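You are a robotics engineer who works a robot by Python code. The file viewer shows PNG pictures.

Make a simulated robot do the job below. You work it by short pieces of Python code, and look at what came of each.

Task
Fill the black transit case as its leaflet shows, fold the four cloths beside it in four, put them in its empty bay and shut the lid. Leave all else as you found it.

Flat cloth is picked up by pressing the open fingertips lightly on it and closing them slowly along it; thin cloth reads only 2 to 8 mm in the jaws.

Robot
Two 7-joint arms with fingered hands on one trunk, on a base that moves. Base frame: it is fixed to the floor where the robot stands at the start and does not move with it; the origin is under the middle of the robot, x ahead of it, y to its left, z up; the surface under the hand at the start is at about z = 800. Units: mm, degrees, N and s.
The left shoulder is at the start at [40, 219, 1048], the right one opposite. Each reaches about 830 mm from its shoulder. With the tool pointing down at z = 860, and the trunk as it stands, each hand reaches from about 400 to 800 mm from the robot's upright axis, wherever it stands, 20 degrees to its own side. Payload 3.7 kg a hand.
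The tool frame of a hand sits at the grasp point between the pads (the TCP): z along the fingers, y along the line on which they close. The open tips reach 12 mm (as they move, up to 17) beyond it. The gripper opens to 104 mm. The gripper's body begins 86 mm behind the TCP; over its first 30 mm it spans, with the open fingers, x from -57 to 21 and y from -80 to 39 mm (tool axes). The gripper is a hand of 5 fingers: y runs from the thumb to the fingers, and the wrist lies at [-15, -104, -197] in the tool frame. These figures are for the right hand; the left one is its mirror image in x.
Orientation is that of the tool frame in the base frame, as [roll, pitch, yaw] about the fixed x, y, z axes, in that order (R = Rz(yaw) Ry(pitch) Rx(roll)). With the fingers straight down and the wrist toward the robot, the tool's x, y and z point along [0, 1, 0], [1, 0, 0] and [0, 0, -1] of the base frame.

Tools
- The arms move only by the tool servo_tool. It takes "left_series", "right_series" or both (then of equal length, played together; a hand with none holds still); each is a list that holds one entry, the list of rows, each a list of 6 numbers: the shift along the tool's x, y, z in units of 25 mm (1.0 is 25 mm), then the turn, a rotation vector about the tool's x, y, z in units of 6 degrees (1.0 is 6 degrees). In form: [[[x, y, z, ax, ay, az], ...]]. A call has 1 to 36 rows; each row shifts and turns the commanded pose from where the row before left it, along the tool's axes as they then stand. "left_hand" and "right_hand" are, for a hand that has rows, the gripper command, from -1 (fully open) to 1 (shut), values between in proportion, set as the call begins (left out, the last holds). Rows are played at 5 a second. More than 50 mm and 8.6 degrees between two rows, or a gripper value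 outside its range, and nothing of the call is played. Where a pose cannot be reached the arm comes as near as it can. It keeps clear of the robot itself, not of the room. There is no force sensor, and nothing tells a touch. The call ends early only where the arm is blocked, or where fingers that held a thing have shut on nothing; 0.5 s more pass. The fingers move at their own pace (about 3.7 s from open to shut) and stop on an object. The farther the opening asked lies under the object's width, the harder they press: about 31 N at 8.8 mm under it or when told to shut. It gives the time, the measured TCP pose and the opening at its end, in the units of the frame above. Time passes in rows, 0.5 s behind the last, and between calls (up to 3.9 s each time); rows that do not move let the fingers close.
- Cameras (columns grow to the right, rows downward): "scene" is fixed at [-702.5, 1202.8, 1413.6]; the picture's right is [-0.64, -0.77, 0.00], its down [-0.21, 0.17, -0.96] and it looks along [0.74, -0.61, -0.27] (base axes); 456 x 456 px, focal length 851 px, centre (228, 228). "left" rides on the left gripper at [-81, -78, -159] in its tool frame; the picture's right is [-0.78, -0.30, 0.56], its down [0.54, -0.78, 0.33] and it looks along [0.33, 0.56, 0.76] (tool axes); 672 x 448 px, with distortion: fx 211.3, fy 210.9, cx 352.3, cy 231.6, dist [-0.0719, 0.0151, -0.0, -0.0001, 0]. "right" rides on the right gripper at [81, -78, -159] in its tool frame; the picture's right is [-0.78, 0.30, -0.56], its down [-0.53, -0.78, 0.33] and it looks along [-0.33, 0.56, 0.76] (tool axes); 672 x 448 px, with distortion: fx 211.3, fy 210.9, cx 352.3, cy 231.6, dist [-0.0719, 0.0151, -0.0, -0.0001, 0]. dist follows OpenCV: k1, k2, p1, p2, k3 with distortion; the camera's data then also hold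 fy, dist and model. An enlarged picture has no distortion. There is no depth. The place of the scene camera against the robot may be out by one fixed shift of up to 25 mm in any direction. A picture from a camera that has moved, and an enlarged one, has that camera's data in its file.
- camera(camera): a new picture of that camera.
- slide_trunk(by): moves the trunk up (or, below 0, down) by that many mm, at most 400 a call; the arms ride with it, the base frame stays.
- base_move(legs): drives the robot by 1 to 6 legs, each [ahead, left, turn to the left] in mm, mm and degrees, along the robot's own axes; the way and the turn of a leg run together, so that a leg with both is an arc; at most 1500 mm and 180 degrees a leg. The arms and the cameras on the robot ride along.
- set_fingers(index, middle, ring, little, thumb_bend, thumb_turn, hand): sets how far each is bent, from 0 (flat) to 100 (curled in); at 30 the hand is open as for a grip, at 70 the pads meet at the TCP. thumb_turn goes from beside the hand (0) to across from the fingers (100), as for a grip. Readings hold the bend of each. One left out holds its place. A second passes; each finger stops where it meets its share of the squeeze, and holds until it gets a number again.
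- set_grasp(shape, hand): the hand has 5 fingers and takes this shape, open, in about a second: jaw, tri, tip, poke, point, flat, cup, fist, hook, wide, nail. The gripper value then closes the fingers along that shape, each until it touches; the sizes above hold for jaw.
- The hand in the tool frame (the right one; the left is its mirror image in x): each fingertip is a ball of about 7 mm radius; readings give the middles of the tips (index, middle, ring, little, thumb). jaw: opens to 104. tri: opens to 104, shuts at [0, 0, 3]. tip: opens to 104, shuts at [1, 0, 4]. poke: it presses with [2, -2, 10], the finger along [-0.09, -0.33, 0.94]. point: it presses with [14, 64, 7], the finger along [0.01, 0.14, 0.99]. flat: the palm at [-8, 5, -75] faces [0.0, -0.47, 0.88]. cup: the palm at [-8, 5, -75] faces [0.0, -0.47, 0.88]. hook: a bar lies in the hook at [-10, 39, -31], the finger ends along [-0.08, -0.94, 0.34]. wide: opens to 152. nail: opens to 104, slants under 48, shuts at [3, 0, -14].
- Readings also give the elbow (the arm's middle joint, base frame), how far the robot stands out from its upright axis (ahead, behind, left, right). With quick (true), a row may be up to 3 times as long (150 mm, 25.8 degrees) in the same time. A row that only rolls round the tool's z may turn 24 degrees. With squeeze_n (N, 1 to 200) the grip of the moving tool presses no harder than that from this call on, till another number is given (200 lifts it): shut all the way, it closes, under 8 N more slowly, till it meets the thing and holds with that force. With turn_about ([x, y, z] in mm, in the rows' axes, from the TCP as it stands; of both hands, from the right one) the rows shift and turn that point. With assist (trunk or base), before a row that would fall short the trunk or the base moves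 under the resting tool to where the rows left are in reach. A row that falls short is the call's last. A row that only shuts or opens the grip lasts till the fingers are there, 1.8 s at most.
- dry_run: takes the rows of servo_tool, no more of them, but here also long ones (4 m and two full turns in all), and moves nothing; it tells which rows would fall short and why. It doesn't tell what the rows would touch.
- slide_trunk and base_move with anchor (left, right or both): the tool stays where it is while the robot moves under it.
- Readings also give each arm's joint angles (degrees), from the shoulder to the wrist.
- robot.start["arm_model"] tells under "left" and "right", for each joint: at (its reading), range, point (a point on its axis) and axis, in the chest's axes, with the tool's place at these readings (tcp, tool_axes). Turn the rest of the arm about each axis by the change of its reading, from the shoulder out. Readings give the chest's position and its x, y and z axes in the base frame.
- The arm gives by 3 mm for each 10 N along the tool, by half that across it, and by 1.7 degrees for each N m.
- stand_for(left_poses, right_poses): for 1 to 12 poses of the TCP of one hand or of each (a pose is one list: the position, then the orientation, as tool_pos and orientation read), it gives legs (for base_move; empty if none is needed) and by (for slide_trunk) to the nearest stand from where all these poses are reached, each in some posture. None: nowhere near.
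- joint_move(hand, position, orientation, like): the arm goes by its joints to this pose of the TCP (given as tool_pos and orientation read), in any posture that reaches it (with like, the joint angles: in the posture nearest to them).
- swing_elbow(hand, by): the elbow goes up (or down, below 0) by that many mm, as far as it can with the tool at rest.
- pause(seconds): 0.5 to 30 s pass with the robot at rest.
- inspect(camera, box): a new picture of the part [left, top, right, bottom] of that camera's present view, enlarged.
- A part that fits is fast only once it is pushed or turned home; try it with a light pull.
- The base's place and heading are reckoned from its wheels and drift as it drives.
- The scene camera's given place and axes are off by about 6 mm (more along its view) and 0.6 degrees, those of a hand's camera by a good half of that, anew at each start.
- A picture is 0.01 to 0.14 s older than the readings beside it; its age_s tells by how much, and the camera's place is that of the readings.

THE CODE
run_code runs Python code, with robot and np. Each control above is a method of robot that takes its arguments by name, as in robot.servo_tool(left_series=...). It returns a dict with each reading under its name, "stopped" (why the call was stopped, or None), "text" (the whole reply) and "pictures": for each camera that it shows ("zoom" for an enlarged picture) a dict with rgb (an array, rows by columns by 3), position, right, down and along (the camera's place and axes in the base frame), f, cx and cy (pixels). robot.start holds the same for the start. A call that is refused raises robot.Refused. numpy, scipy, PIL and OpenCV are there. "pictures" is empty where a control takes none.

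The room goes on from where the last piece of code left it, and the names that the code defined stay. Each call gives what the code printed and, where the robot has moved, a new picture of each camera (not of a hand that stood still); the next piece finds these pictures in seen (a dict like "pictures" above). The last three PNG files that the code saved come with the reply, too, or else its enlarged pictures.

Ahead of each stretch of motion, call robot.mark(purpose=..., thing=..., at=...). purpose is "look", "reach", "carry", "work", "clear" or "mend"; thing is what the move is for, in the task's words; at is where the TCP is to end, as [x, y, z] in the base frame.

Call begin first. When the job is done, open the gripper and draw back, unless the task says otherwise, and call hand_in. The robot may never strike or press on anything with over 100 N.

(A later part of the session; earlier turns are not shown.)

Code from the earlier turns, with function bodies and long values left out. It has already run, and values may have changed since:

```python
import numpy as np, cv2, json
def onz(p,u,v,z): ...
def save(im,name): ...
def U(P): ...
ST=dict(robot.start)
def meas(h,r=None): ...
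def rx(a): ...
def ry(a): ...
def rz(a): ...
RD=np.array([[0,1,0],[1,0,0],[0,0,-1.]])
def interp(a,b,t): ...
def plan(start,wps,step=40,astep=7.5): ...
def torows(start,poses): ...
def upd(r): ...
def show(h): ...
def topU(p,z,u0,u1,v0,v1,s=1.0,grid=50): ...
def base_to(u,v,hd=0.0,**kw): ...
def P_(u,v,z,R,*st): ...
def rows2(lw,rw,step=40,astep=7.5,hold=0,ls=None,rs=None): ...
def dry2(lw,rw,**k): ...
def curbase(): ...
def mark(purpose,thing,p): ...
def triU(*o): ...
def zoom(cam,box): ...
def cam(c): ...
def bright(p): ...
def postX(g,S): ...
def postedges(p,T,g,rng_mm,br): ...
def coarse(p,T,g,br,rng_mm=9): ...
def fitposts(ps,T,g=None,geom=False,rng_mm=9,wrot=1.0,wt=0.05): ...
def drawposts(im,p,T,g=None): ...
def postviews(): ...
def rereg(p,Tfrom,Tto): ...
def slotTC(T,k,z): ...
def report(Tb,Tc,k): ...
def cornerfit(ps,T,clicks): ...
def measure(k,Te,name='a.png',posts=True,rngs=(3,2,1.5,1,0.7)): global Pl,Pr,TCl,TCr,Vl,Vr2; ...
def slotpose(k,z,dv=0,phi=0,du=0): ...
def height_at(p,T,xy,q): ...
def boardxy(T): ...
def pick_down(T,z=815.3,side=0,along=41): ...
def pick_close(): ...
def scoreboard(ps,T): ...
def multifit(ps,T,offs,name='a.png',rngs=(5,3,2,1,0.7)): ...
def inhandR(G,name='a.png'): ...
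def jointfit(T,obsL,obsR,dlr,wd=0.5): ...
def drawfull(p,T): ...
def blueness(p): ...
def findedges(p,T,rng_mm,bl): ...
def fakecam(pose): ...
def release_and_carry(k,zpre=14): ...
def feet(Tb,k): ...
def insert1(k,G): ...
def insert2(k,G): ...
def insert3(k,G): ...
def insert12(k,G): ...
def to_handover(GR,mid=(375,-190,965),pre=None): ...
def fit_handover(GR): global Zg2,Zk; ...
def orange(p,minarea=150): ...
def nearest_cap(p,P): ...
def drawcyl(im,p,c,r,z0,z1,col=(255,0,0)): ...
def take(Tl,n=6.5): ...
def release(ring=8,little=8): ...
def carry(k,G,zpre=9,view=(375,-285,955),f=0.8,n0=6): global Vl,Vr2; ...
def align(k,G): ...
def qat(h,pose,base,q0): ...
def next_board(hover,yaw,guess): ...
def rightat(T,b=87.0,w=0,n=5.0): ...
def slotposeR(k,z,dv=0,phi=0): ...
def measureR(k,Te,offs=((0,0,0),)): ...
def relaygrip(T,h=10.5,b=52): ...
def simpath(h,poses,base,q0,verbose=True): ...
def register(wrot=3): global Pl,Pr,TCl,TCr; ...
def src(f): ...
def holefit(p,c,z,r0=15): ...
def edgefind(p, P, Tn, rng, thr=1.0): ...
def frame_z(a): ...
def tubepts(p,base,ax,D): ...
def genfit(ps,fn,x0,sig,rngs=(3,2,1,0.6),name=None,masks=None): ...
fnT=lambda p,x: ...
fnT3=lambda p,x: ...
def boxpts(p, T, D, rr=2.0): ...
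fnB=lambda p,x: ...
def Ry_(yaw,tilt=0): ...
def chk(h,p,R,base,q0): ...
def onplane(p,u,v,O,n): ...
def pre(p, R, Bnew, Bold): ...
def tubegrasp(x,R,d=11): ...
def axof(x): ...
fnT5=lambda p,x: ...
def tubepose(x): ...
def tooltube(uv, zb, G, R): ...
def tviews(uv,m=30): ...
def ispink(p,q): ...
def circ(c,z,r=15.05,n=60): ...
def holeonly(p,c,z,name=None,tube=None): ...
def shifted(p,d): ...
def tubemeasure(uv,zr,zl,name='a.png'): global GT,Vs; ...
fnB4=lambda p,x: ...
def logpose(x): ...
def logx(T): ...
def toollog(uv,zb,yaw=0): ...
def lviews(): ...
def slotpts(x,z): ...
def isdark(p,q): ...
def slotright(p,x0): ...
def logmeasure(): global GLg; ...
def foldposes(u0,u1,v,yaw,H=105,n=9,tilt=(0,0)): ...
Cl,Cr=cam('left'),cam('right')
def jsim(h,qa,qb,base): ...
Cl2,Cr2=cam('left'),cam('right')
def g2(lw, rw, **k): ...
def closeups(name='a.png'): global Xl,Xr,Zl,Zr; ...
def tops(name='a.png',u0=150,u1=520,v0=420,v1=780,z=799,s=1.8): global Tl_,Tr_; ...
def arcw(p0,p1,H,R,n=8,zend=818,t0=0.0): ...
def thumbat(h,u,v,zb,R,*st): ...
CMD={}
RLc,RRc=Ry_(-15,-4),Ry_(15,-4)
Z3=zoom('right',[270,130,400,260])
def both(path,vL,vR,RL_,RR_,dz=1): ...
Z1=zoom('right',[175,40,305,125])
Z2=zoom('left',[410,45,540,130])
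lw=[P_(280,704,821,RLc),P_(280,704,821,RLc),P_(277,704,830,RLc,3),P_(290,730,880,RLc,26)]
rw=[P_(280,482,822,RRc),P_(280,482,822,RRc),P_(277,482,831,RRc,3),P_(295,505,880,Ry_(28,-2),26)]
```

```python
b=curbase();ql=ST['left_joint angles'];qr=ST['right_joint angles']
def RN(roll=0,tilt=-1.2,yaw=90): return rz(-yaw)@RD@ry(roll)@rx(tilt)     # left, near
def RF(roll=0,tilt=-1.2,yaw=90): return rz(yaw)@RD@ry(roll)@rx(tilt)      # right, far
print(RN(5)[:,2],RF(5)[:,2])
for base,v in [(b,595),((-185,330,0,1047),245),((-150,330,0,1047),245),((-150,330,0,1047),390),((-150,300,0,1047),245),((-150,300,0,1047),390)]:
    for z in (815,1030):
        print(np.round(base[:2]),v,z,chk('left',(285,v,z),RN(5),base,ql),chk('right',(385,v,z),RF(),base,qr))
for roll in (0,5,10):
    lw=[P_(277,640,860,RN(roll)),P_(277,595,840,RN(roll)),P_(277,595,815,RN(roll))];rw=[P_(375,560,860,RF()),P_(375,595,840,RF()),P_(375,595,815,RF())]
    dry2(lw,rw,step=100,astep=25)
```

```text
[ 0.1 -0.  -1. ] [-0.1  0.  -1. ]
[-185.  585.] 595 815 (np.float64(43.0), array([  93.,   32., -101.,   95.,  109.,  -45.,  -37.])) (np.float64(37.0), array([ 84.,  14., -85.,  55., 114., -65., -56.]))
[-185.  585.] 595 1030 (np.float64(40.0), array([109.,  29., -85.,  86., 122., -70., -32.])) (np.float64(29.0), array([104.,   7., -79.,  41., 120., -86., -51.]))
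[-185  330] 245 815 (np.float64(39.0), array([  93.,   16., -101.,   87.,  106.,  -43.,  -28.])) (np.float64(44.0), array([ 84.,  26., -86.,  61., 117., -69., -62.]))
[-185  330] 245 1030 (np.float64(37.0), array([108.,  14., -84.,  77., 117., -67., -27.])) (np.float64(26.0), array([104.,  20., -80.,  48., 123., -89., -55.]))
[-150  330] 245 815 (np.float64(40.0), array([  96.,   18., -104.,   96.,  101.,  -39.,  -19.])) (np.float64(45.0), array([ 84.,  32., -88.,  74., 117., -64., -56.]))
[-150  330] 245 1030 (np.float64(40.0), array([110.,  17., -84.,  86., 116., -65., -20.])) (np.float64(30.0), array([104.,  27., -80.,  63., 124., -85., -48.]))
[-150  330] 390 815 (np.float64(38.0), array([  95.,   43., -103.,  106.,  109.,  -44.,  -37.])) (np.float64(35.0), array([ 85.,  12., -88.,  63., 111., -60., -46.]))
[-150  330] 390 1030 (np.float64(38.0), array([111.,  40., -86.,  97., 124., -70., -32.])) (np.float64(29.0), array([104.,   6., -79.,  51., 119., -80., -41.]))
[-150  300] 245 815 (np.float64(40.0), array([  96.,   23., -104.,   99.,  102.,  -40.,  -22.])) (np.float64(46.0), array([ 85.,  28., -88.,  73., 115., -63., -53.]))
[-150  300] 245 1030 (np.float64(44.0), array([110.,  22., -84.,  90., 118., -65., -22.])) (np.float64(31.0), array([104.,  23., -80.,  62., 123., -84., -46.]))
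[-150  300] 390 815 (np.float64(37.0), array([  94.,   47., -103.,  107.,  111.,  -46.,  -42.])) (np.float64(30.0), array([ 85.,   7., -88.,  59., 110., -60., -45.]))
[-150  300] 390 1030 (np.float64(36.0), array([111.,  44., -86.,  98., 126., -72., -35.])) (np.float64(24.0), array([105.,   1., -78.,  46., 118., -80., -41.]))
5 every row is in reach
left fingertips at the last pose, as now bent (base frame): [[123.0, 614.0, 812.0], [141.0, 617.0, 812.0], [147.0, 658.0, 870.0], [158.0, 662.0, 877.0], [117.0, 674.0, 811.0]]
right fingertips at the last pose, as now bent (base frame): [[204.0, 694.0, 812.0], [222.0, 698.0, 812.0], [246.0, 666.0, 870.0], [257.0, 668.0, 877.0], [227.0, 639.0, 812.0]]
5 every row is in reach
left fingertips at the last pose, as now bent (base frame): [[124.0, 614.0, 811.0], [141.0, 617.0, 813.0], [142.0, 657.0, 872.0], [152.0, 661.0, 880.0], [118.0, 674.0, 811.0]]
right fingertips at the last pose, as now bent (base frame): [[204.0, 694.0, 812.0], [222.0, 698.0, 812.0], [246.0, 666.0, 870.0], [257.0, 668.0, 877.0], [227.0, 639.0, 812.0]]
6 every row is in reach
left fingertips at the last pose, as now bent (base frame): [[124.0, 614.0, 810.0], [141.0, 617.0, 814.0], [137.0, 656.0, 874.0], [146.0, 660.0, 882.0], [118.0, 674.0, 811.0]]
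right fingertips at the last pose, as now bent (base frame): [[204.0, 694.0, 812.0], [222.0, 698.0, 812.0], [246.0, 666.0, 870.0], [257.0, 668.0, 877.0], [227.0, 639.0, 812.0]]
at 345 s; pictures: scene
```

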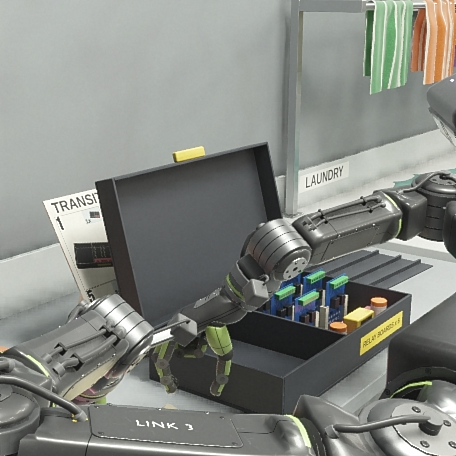

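```python
Rn,Rf=RN(5),RF()
pN=np.array([277,594.5]);pF=np.array([375,594.5])
mark('reach','cloth',(326,594.5,813))
lw=[P_(277,690,872,RN(3,-2,62),25),P_(pN[0],615,845,Rn,25),P_(*pN,824,Rn,16),P_(*pN,813.5,Rn,5.5)]
rw=[P_(368,522,872,RF(0,-2,72),12),P_(pF[0],574,845,Rf,16),P_(*pF,824,Rf,16),P_(*pF,813.5,Rf,5.5)]
def sync(lw,rw,sl,sr,astep=7.5):
    # both hands reach each of their waypoints in the same row
    L=[];R=[];cl,cr=sl,sr
    for a,b in zip(lw,rw):
        n=max(len(plan(cl,[a],40,astep)),len(plan(cr,[b],40,astep)));a=a[:2];b=b[:2]
        L+=[interp(cl,a,(i+1)/n) for i in range(n)];R+=[interp(cr,b,(i+1)/n) for i in range(n)];cl,cr=a,b
    return L,R
def gs(lw,rw,dry=False,astep=7.5,**k):
    L,R=sync(lw,rw,CMD.get('left') or meas('left'),CMD.get('right') or meas('right'),astep)
    L=[p+(60,) for p in L];R=[p+(60,) for p in R]
    if dry: 
        a,b,_,_=rows2(L,R,60,9,0,CMD.get('left'),CMD.get('right'));print(len(a),robot.dry_run(left_series=[a[:36]],right_series=[b[:36]])['text'].split('\n')[0]);return
    return g2(L,R,astep=9,**k)
CMD={}
gs(lw,rw,dry=True)
gs(lw,rw,lg=0.04,rg=0.04)
print(ST['left_fingertips'],ST['right_fingertips'])
Zl=zoom('left',[290,190,440,350]);Zr=zoom('right',[265,190,415,350]);save(np.hstack([Zl['rgb'],Zr['rgb']]),'a.png')
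```

```text
15 every row is in reach
left uvz [277.2 594.7 813.6] eul [178.6  -4.9   0.2] gap 47.7 q [93.7, 31.9, -101.5, 97.4, 108.5, -44.2, -35.0] elbow [ 131.2  956.7 1059.9] t 348.0
  err [0.2 0.2 0.1] 0.3
right uvz [375.  594.2 813.7] eul [179.   -0.2 179.7] gap 49.4 q [85.2, 16.5, -87.8, 60.5, 115.1, -63.1, -53.1] elbow [ 163.6  296.2 1021. ] t 348.0
  err [-0.  -0.3  0.2] 0.4
[[-9.3, 32.0, 4.7], [9.6, 32.2, 3.7], [25.3, -6.9, -55.3], [35.6, -7.8, -61.6], [0.1, -31.8, 2.1]] [[9.1, 31.5, 4.0], [-7.9, 32.2, 3.7], [-25.0, -7.3, -55.7], [-35.2, -7.9, -61.4], [0.5, -32.7, 3.3]]
at 348 s; pictures: scene, right, left, a.png
```

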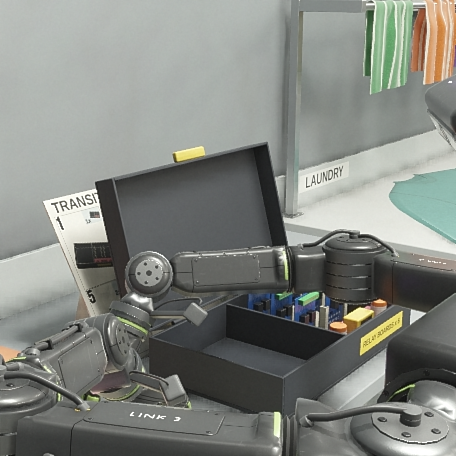

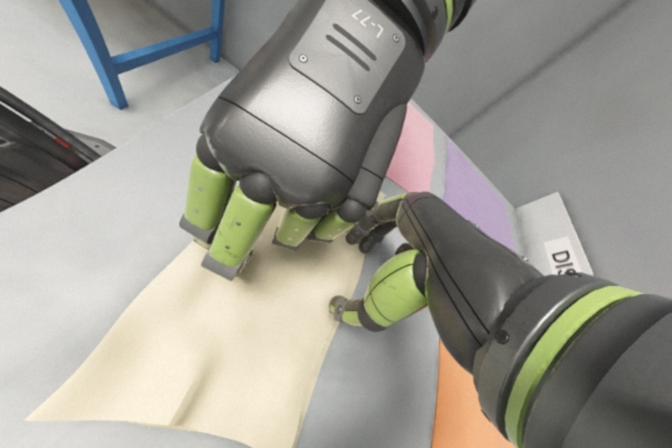

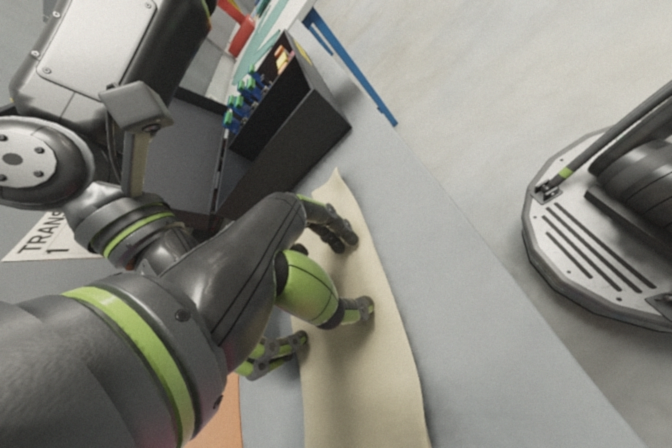

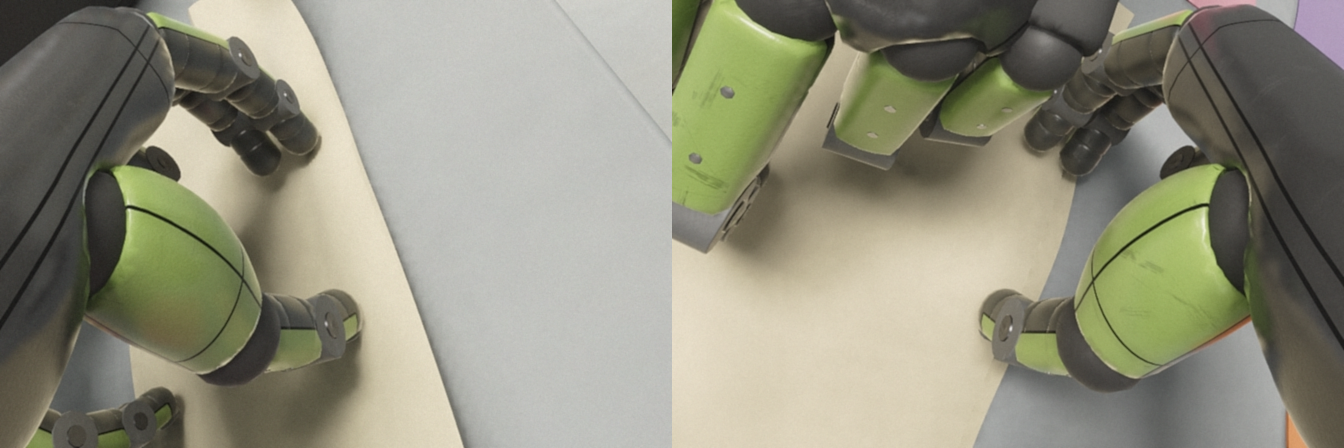

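```python
pF=np.array([373.5,594.5])
g2([P_(*pN,811,Rn)],[P_(*pF,811,Rf)])
```

```text
left uvz [277.3 594.5 811.2] eul [178.6  -5.    0.2] gap 47.7 q [93.4, 31.8, -101.6, 97.3, 108.3, -44.0, -35.0] elbow [ 130.9  955.6 1059. ] t 348.5
  err [ 0.3 -0.   0.2] 0.3
right uvz [373.5 593.8 812.1] eul [179.   -0.1 179.7] gap 49.6 q [85.0, 16.8, -87.9, 61.0, 114.9, -62.8, -52.9] elbow [ 163.2  295.3 1020.1] t 348.5
  err [ 0.  -0.7  1.1] 0.4
at 348 s; pictures: scene
```

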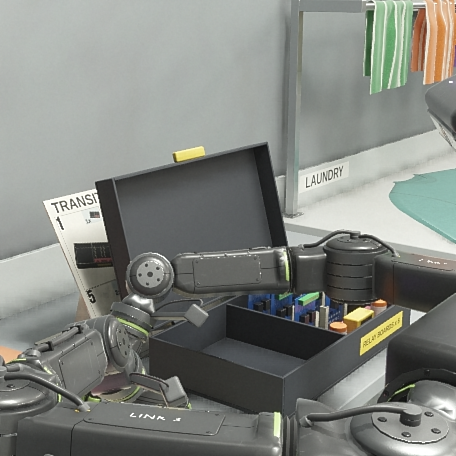

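```python
g2([P_(*pN,809,Rn)],[P_(*pF,810.6,Rf)],lg=1,rg=1,hold=9,squeeze_n=18)
print(ST['left_finger_gap'],ST['left_fingertips'],ST['right_finger_gap'],ST['right_fingertips'])
Zl=zoom('left',[290,190,440,350]);Zr=zoom('right',[190,170,415,350]);save(np.hstack([Zl['rgb'],Zr['rgb']]),'a.png')
```

```text
left uvz [277.9 594.4 811.6] eul [178.5  -5.1   0.2] gap 0.0 q [93.3, 31.7, -101.5, 97.1, 108.4, -44.0, -35.2] elbow [ 132.1  955.6 1058. ] t 350.9
  err [ 0.9 -0.1  2.6] 0.4
right uvz [372.9 594.4 812.2] eul [179.   -0.2 179.7] gap 9.1 q [85.0, 16.7, -87.9, 61.0, 114.9, -62.8, -52.9] elbow [ 163.2  295.3 1020.1] t 350.9
  err [-0.6 -0.1  1.6] 0.4
0.0 [[-8.5, 4.5, 3.7], [10.8, 5.9, 4.6], [25.1, -6.7, -57.0], [36.0, -8.0, -64.8], [0.5, -10.0, 2.3]] 9.1 [[9.5, 0.6, 4.3], [-8.3, 0.3, 3.5], [-25.0, -7.3, -55.7], [-35.2, -7.9, -61.4], [-0.3, -25.8, 2.7]]
at 351 s; pictures: scene, right, left, a.png
```

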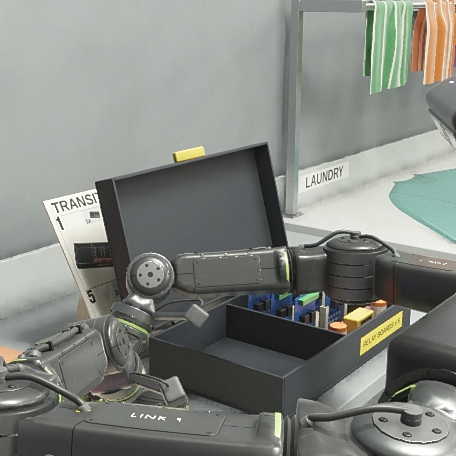

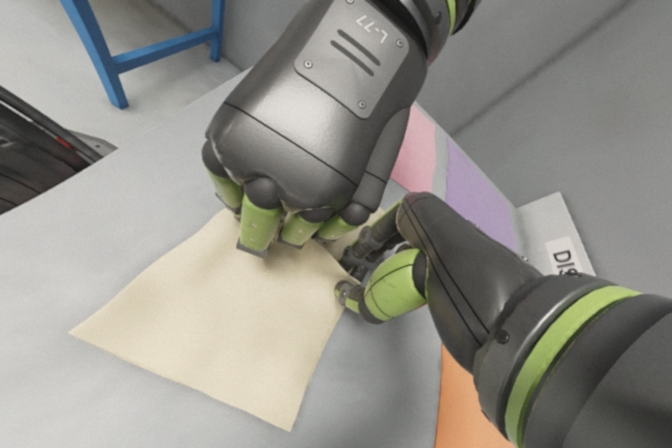

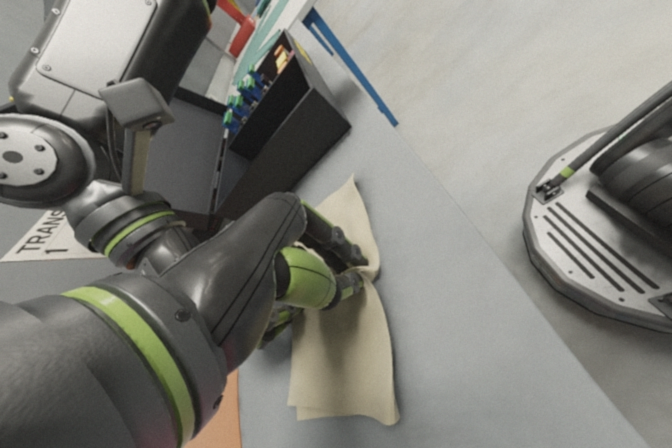

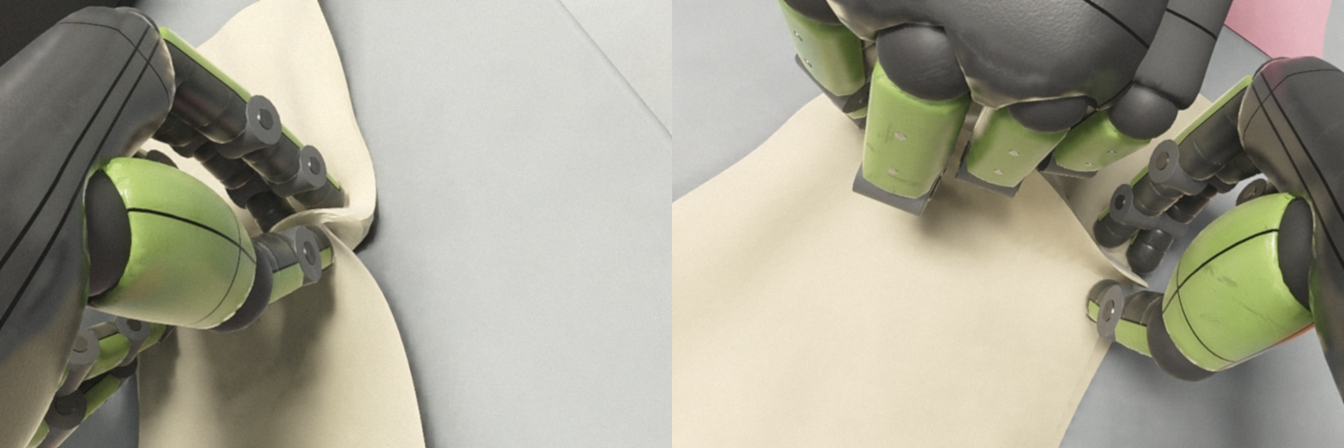

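```python
Rf=RF(0,-0.6)
r=upd(robot.servo_tool(right_series=[torows(CMD['right'],[P_(*pF,811.6,Rf)])+[[0.]*6]*4],right_hand=1.0,squeeze_n=30));CMD['right']=P_(*pF,811.6,Rf);show('right')
print(r['stopped'],ST['right_finger_gap'],ST['right_fingertips'],ST['left_fingertips'])
Zl=zoom('left',[230,270,400,440]);Zr=zoom('right',[280,200,415,335]);save(np.hstack([Zl['rgb'],Zr['rgb']]),'a.png')
```

```text
right uvz [372.9 593.5 813. ] eul [179.4   0.  179.6] gap 0.0 q [85.2, 16.7, -88.1, 61.1, 114.6, -62.8, -52.5] elbow [ 163.4  295.3 1020.9] t 352.7
None 0.0 [[9.2, -0.9, 3.3], [-8.6, -1.7, 2.9], [-24.9, -3.9, -66.4], [-37.2, -5.0, -71.2], [1.8, -15.1, 2.3]] [[-9.2, 2.3, 4.6], [10.7, 5.2, 3.4], [25.5, -4.3, -65.8], [37.3, -5.0, -71.4], [1.7, -9.2, 2.7]]
at 353 s; pictures: scene, right, a.png
```

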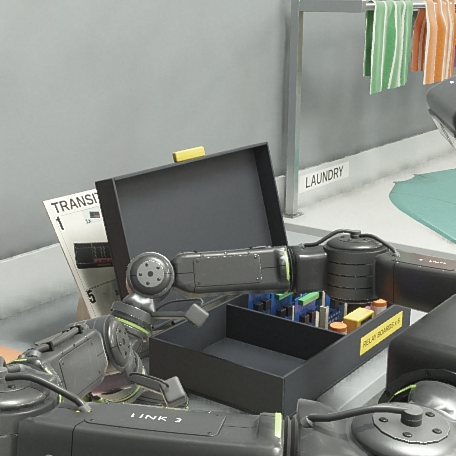

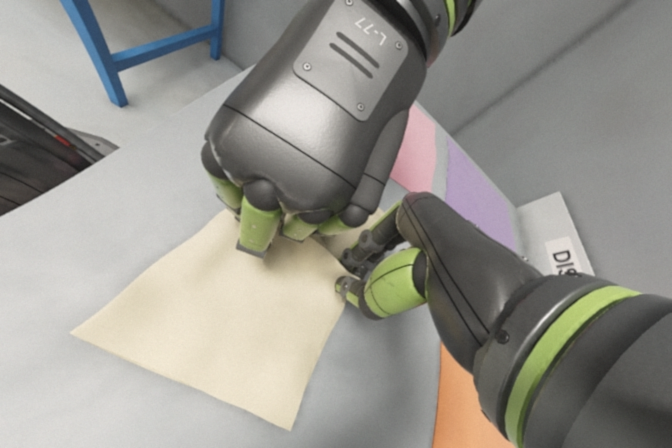

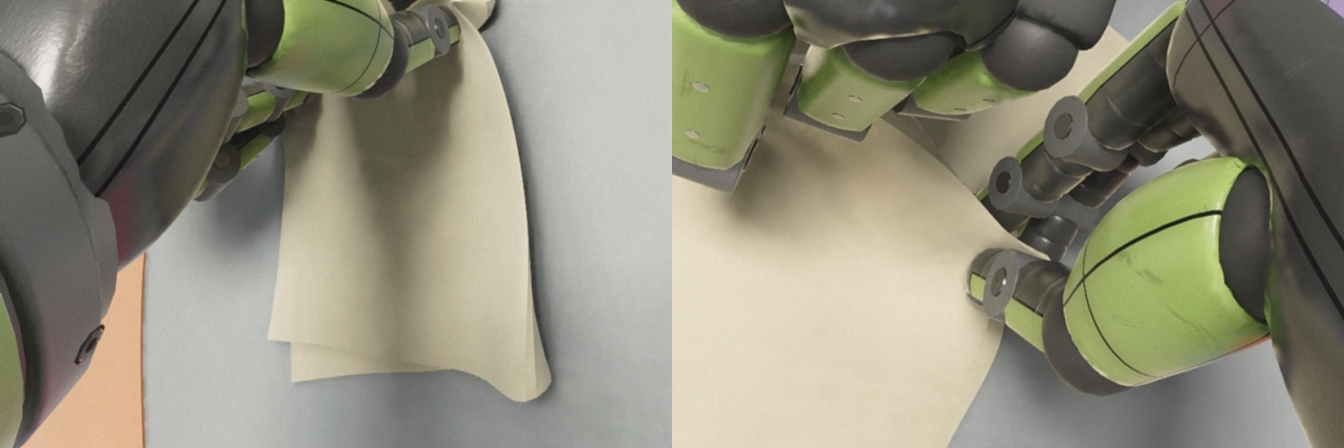

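```python
mark('work','cloth',(326,594,975))
g2([P_(*pN,824,Rn,7),P_(*pN,858,Rn,17)],[P_(*pF,825,Rf,7),P_(*pF,859,Rf,17)])
print(ST['right_fingertips'],ST['left_fingertips'])
Zl=zoom('left',[250,190,440,400]);Zr=zoom('right',[170,200,415,400]);save(np.hstack([Zl['rgb'],Zr['rgb']]),'a.png')
```

```text
left uvz [277.1 595.  858.3] eul [178.6  -5.    0.2] gap 0.0 q [97.1, 32.5, -97.9, 97.9, 110.9, -49.1, -33.4] elbow [ 128.6  958.4 1078.2] t 354.2
  err [0.1 0.5 0.3] 0.3
right uvz [373.4 593.7 859.3] eul [179.4   0.1 179.6] gap 0.0 q [89.1, 16.9, -85.7, 61.8, 115.0, -66.9, -49.7] elbow [ 163.9  294.1 1043. ] t 354.2
  err [-0.1 -0.8  0.3] 0.4
[[9.2, -0.9, 3.3], [-8.6, -1.7, 2.9], [-24.9, -3.9, -66.4], [-37.2, -5.0, -71.2], [1.8, -15.1, 2.3]] [[-9.6, 4.1, 3.8], [10.7, 5.2, 3.4], [25.5, -4.3, -65.8], [37.3, -5.0, -71.4], [1.7, -9.2, 2.7]]
at 354 s; pictures: scene, right, left, a.png
```

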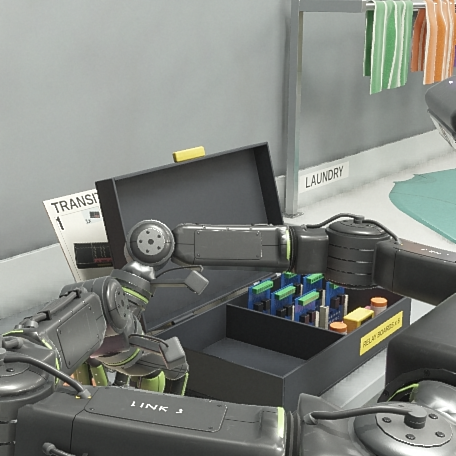

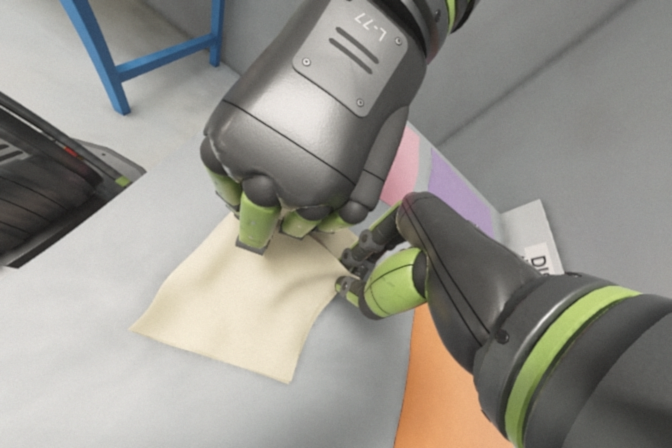

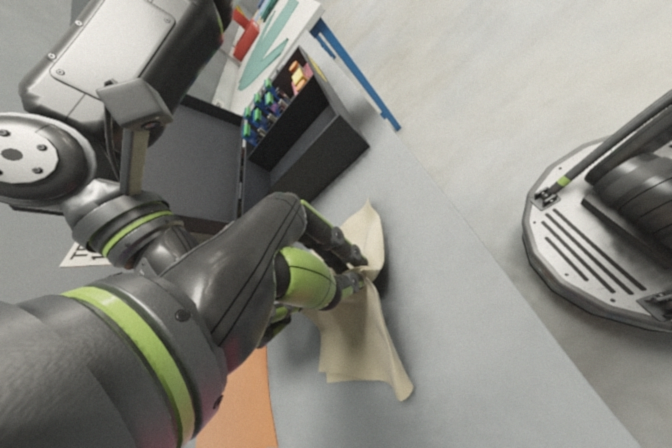

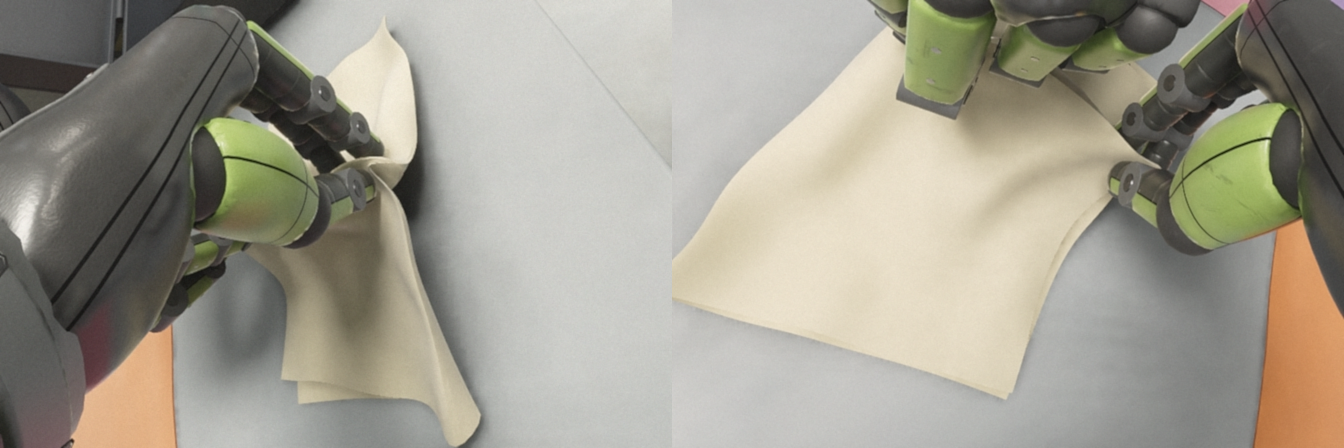

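```python
g2([P_(pN[0]+12,pN[1],1030,Rn,25)],[P_(pF[0]+12,pF[1],1031,Rf,25)],hold=2)
print(ST['right_fingertips'],ST['left_fingertips'])
Zl=zoom('left',[300,210,450,380]);Zr=zoom('right',[200,200,400,380]);save(np.hstack([Zl['rgb'],Zr['rgb']]),'a.png')
```

```text
left uvz [ 289.   595.7 1029.8] eul [178.6  -4.9  -0.1] gap 0.0 q [111.1, 28.1, -87.7, 84.8, 124.1, -68.4, -34.1] elbow [ 121.4  937.4 1153. ] t 356.4
  err [-0.   1.2 -0.2] 0.3
right uvz [ 385.8  595.  1031.3] eul [179.4   0.  179.6] gap 0.0 q [105.3, 7.8, -80.6, 41.5, 121.5, -85.1, -50.4] elbow [ 160.   343.5 1133.9] t 356.4
  err [0.3 0.5 0.3] 0.4
[[9.2, -0.9, 3.3], [-8.6, -1.7, 2.9], [-24.9, -3.9, -66.4], [-37.2, -5.0, -71.2], [1.8, -15.1, 2.3]] [[-8.9, 3.9, 6.1], [10.7, 5.2, 3.4], [25.5, -4.3, -65.8], [37.3, -5.0, -71.4], [1.7, -9.2, 2.7]]
at 357 s; pictures: scene, right, left, a.png
```

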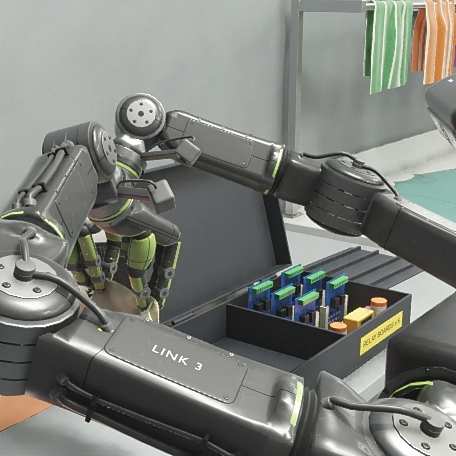

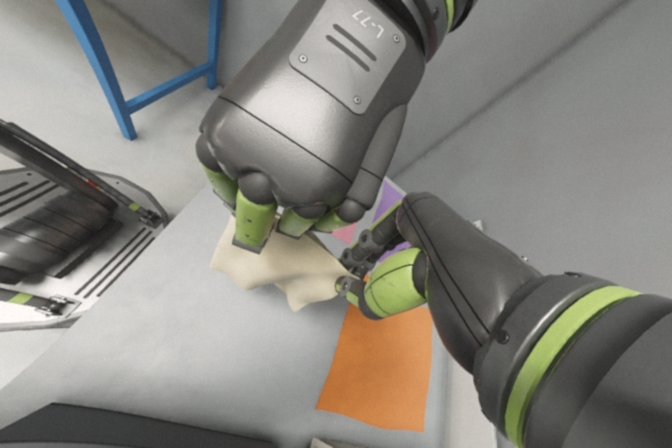

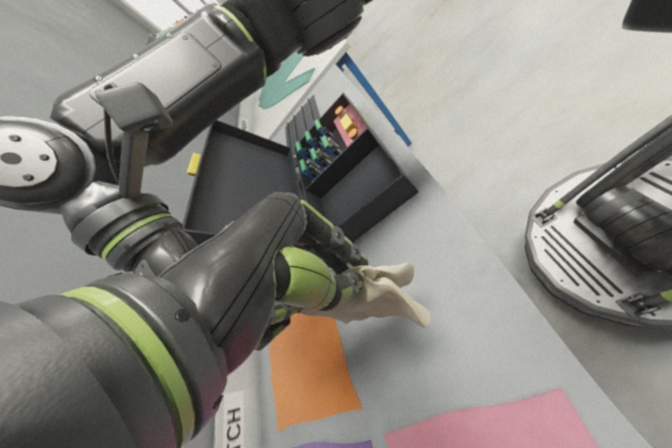

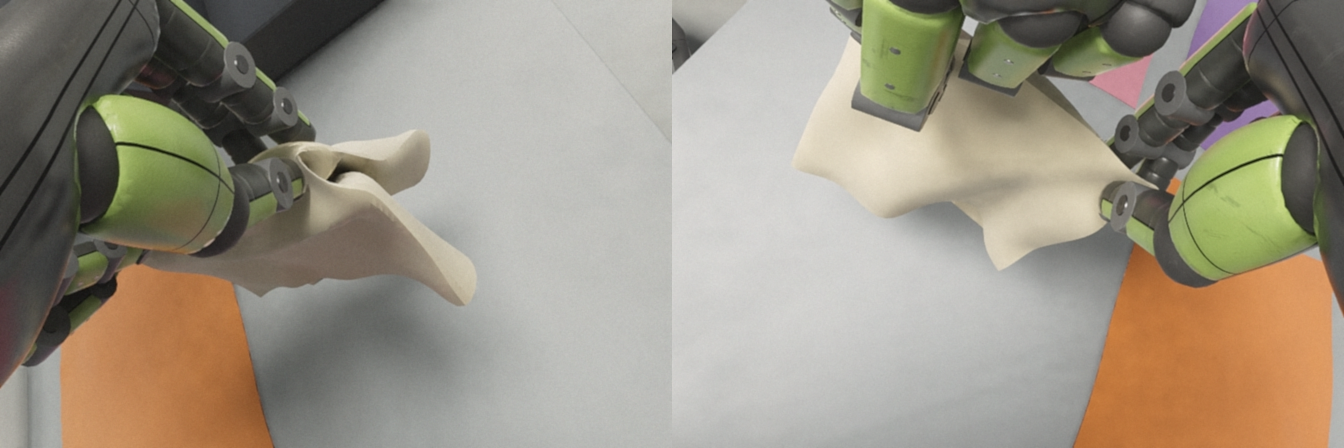

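```python
cl=cam('left');Zc=zoom('left',[280,85,430,245]);save(np.hstack([Zc['rgb'],topU(Zc,875,170,500,150,450,448/330)[:448]]),'a.png')
for bv in (455,420):
  for bu in (-185,-150):
    for v,z in ((470,965),(240,822),(240,900)):
        print(bu,bv,v,z,chk('left',(292,v,z),Rn,(bu,bv,0,1047),ql),chk('right',(389,v,z),Rf,(bu,bv,0,1047),qr))
```

```text
-185 455 470 965 (np.float64(43.0), array([104.,  31., -89.,  90., 118., -63., -35.])) (np.float64(32.0), array([ 98.,   9., -81.,  47., 118., -79., -51.]))
-185 455 240 822 (np.float64(16.0), array([ 89.,  -7., -95.,  62., 104., -48., -28.])) (np.float64(37.0), array([ 85.,  37., -85.,  55., 122., -78., -76.]))
-185 455 240 900 (np.float64(16.0), array([ 96.,  -7., -90.,  62., 107., -55., -26.])) (np.float64(30.0), array([ 93.,  36., -84.,  55., 123., -85., -71.]))
-150 455 470 965 (np.float64(45.0), array([106.,  35., -90.,  99., 117., -60., -29.])) (np.float64(39.0), array([ 98.,  16., -82.,  62., 117., -75., -43.]))
-150 455 240 822 (np.float64(18.0), array([ 92.,  -5., -98.,  73., 100., -44., -18.])) (np.float64(40.0), array([ 85.,  44., -87.,  69., 122., -74., -71.]))
-150 455 240 900 (np.float64(19.0), array([ 98.,  -4., -92.,  72., 104., -52., -17.])) (np.float64(34.0), array([ 93.,  44., -85.,  69., 124., -81., -66.]))
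-185 420 470 965 (np.float64(42.0), array([104.,  36., -89.,  92., 120., -64., -38.])) (np.float64(26.0), array([ 98.,   3., -80.,  42., 117., -79., -51.]))
-185 420 240 822 (np.float64(22.0), array([ 91.,  -0., -97.,  70., 105., -46., -27.])) (np.float64(40.0), array([ 85.,  34., -85.,  58., 121., -75., -72.]))
-185 420 240 900 (np.float64(23.0), array([ 97.,  -0., -91.,  70., 108., -54., -25.])) (np.float64(33.0), array([ 92.,  34., -84.,  57., 122., -82., -67.]))
-150 420 470 965 (np.float64(43.0), array([106.,  40., -90., 101., 119., -62., -33.])) (np.float64(33.0), array([ 98.,  10., -81.,  58., 116., -74., -42.]))
-150 420 240 822 (np.float64(24.0), array([  93.,    2., -100.,   80.,  101.,  -42.,  -17.])) (np.float64(41.0), array([ 85.,  41., -87.,  71., 121., -71., -66.]))
-150 420 240 900 (np.float64(25.0), array([ 99.,   2., -93.,  79., 105., -51., -17.])) (np.float64(37.0), array([ 93.,  41., -85.,  71., 122., -78., -62.]))
at 357 s; pictures: a.png
```

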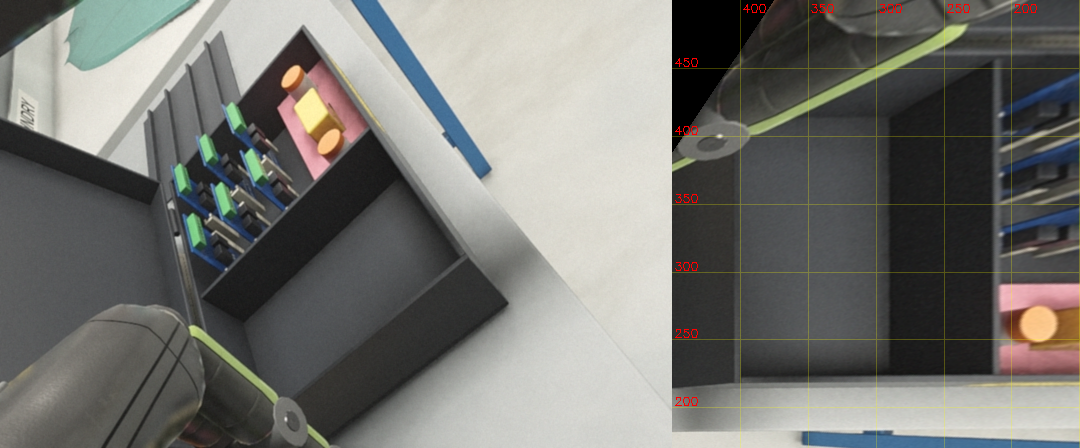

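```python
mark('carry','cloth',(340,245,825))
base_to(-180,455,0);CMD={};show('left');show('right')
cl=cam('left');cr=cam('right')
print(ST['right_fingertips'],ST['left_fingertips'])
```

```text
None [-288.1, 400.4, 14.2] [-182.7  458.2    0. ] [640.0, 400.0, 420.0, 310.0] [-283.2, 402.2, 1047.1]
left uvz [ 295.1  468.4 1029.7] eul [178.6  -5.   -0.2] gap 0.0 q [111.1, 28.1, -87.8, 84.8, 124.1, -68.3, -34.1] elbow [ 128.7  809.8 1152.9] t 359.2
right uvz [ 392.   467.7 1031.3] eul [179.4   0.  179.5] gap 0.0 q [105.3, 7.9, -80.6, 41.6, 121.5, -85.1, -50.4] elbow [ 165.2  216.3 1134. ] t 359.2
[[9.2, -0.9, 3.3], [-8.6, -1.7, 2.9], [-24.9, -3.9, -66.4], [-37.2, -5.0, -71.2], [1.8, -15.1, 2.3]] [[-8.9, 3.9, 6.1], [10.7, 5.2, 3.4], [25.5, -4.3, -65.8], [37.3, -5.0, -71.4], [1.7, -9.2, 2.7]]
at 359 s; pictures: scene, right, left
```

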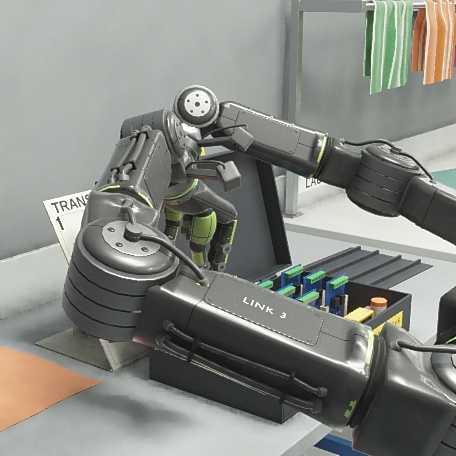

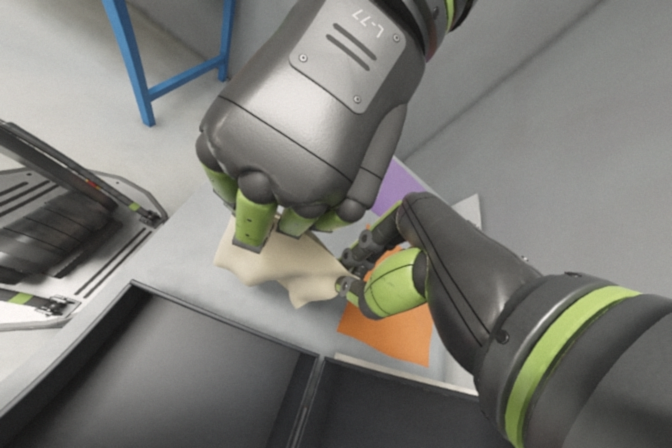

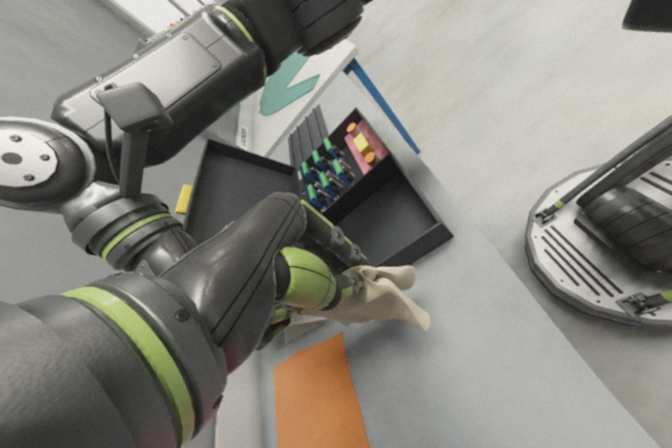

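```python
Za=zoom('left',[310,140,470,270]);Zb=zoom('right',[100,260,340,400])
save(np.vstack([np.hstack([Za['rgb'],Zb['rgb']]),np.hstack([cv2.resize(topU(Za,872,190,490,170,440,2),(672,746))[:746],cv2.resize(topU(Zb,872,190,490,170,440,2),(672,746))])]),'a.png')
print(triU((cl,441,223),(cr,131,280)),U(onz(cr,319,354,875)))
print('cloth near corner',triU((cl,412,270),(cr,214,263)))
```

```text
(array([220.9, 399.4, 871.1]), [1.3, 1.3]) [467.2 404.8 875. ]
cloth near corner (array([284.3, 449.7, 901.9]), [0.2, 0.2])
at 361 s; pictures: a.png
```

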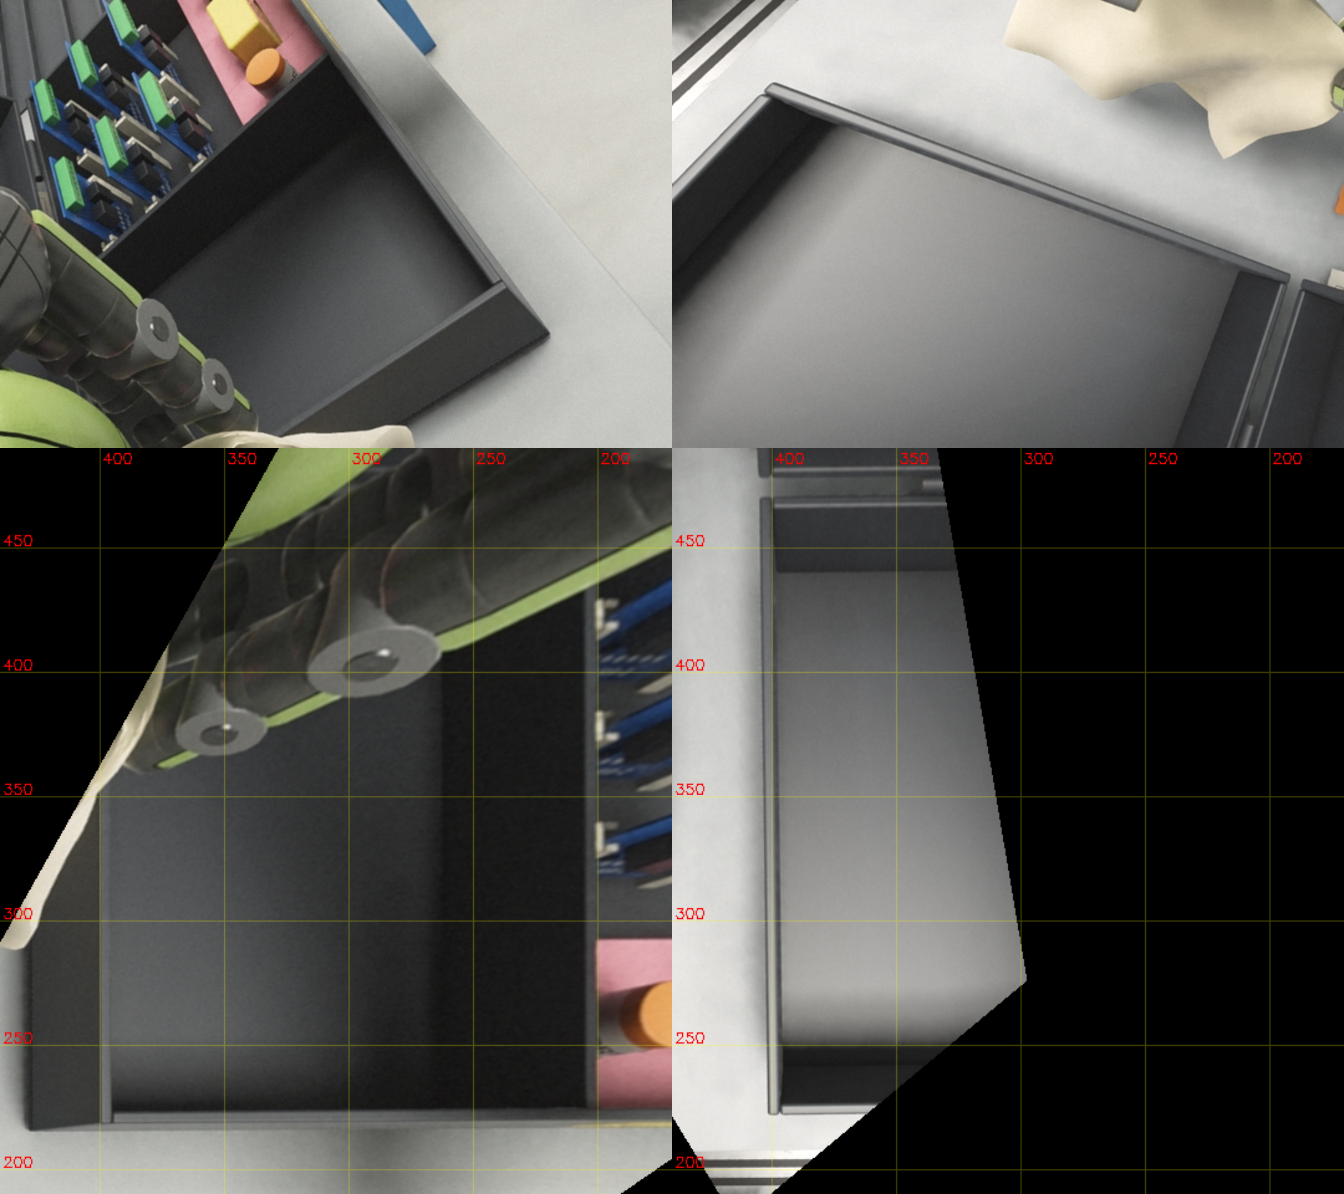

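```python
def inbay(path,uN,uF,dz=1):
    return [P_(uN,v,z,Rn,s) for v,z,s in path],[P_(uF,v,z+dz,Rf,s) for v,z,s in path]
path=[(458,968,32),(400,955,28),(335,920,24),(292,882,20),(270,852,16),(260,828,13)]
lw,rw=inbay(path,296,396)
gs(lw,rw,dry=True);gs(lw,rw)
print(ST['right_fingertips'],ST['left_fingertips'])
Zl=zoom('left',[250,190,460,420]);Zr=zoom('right',[150,170,415,400]);save(np.hstack([Zl['rgb'],Zr['rgb']]),'a.png')
```

```text
17 every row is in reach
left uvz [296.6 258.4 829. ] eul [178.7  -5.    0. ] gap 0.0 q [89.7, -3.9, -93.9, 66.5, 102.3, -49.0, -26.0] elbow [ 174.3  637.7 1045.1] t 364.7
  err [ 0.6 -1.6  1. ] 0.1
right uvz [395.8 259.  829.3] eul [179.4   0.1 179.9] gap 0.0 q [84.1, 36.2, -81.9, 57.2, 119.0, -78.4, -72.5] elbow [ 127.4   69.1 1023. ] t 364.7
  err [-0.2 -1.   0.3] 0.1
[[8.2, -0.2, 3.4], [-8.6, -1.7, 2.9], [-24.9, -3.9, -66.4], [-37.2, -5.0, -71.2], [1.8, -15.1, 2.3]] [[-8.9, 3.9, 6.1], [10.7, 5.2, 3.4], [25.5, -4.3, -65.8], [37.3, -5.0, -71.4], [1.7, -9.2, 2.7]]
at 365 s; pictures: scene, right, left, a.png
```

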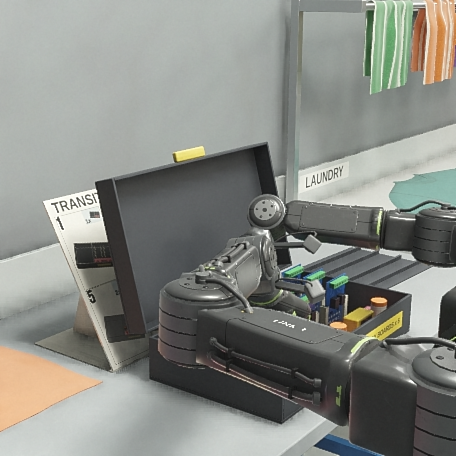

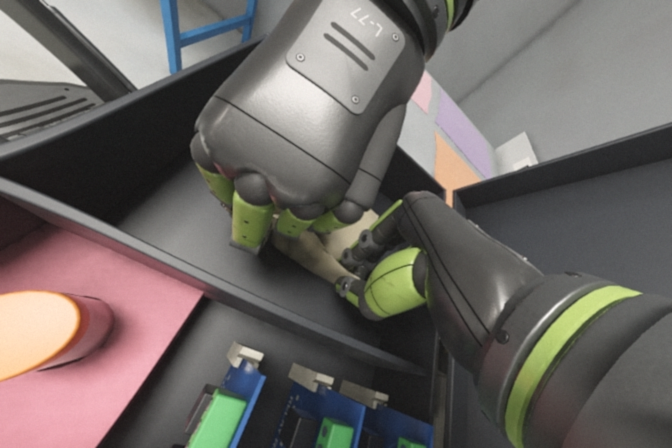

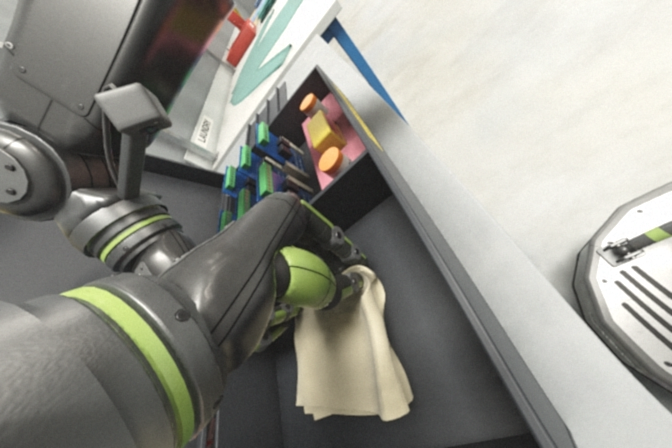

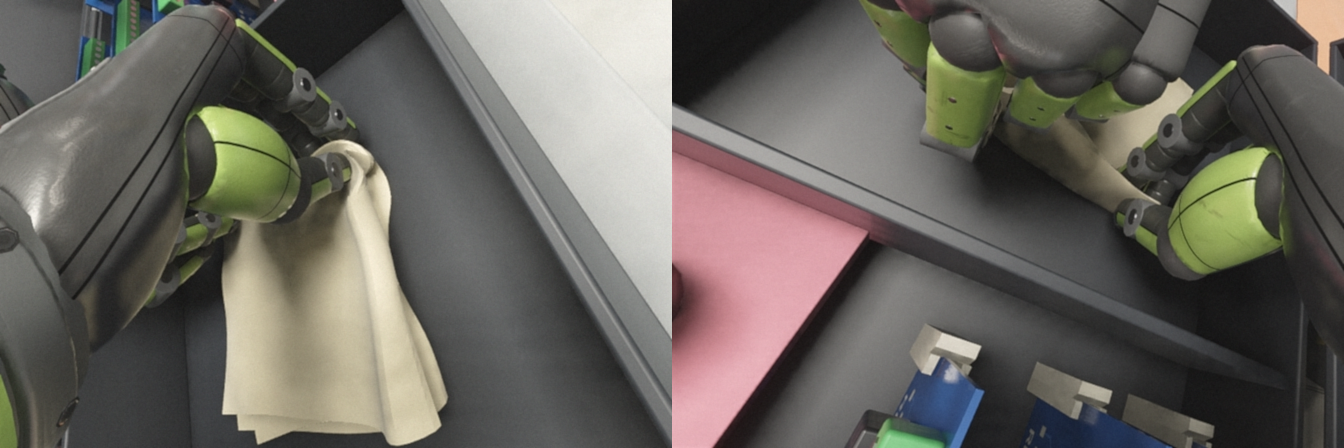

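```python
print('leg',U(onz(Cr,146,243,0)),U(onz(Cr2,130,222,0)),'base front',U(onz(Cr2,200,350,150)))
mark('clear','cloth',(346,290,940))
lw=[P_(296,260,828,Rn),P_(296,260,828,Rn),P_(296,260,828,Rn),P_(296,260,828,Rn),P_(296,260,840,Rn,6),P_(296,275,925,Rn,28)]
rw=[P_(396,260,829,Rf),P_(396,260,829,Rf),P_(396,260,829,Rf),P_(396,260,829,Rf),P_(396,260,841,Rf,6),P_(396,265,926,Rf,28)]
gs(lw,rw,lg=0.55,rg=0.55)
Zl=zoom('left',[290,220,470,400]);save(np.hstack([Zl['rgb'],cv2.resize(topU(Zl,812,220,470,190,410,2),(394,448))]),'a.png')
```

```text
leg [208.1 994.9   0. ] [212.  992.3   0. ] base front [ 66.2 484.7 150. ]
left uvz [295.7 274.8 924.4] eul [178.8  -4.9   0.1] gap 23.9 q [98.4, -1.1, -87.9, 68.6, 107.1, -57.5, -24.2] elbow [ 173.1  652.4 1094.1] t 368.5
  err [-0.3 -0.2 -0.6] 0.1
right uvz [395.6 264.3 925.6] eul [179.4   0.1 179.9] gap 25.3 q [93.8, 34.8, -80.7, 55.7, 120.7, -86.5, -66.6] elbow [ 132.1   75.2 1068.8] t 368.5
  err [-0.4 -0.7 -0.4] 0.1
at 369 s; pictures: scene, right, left, a.png
```

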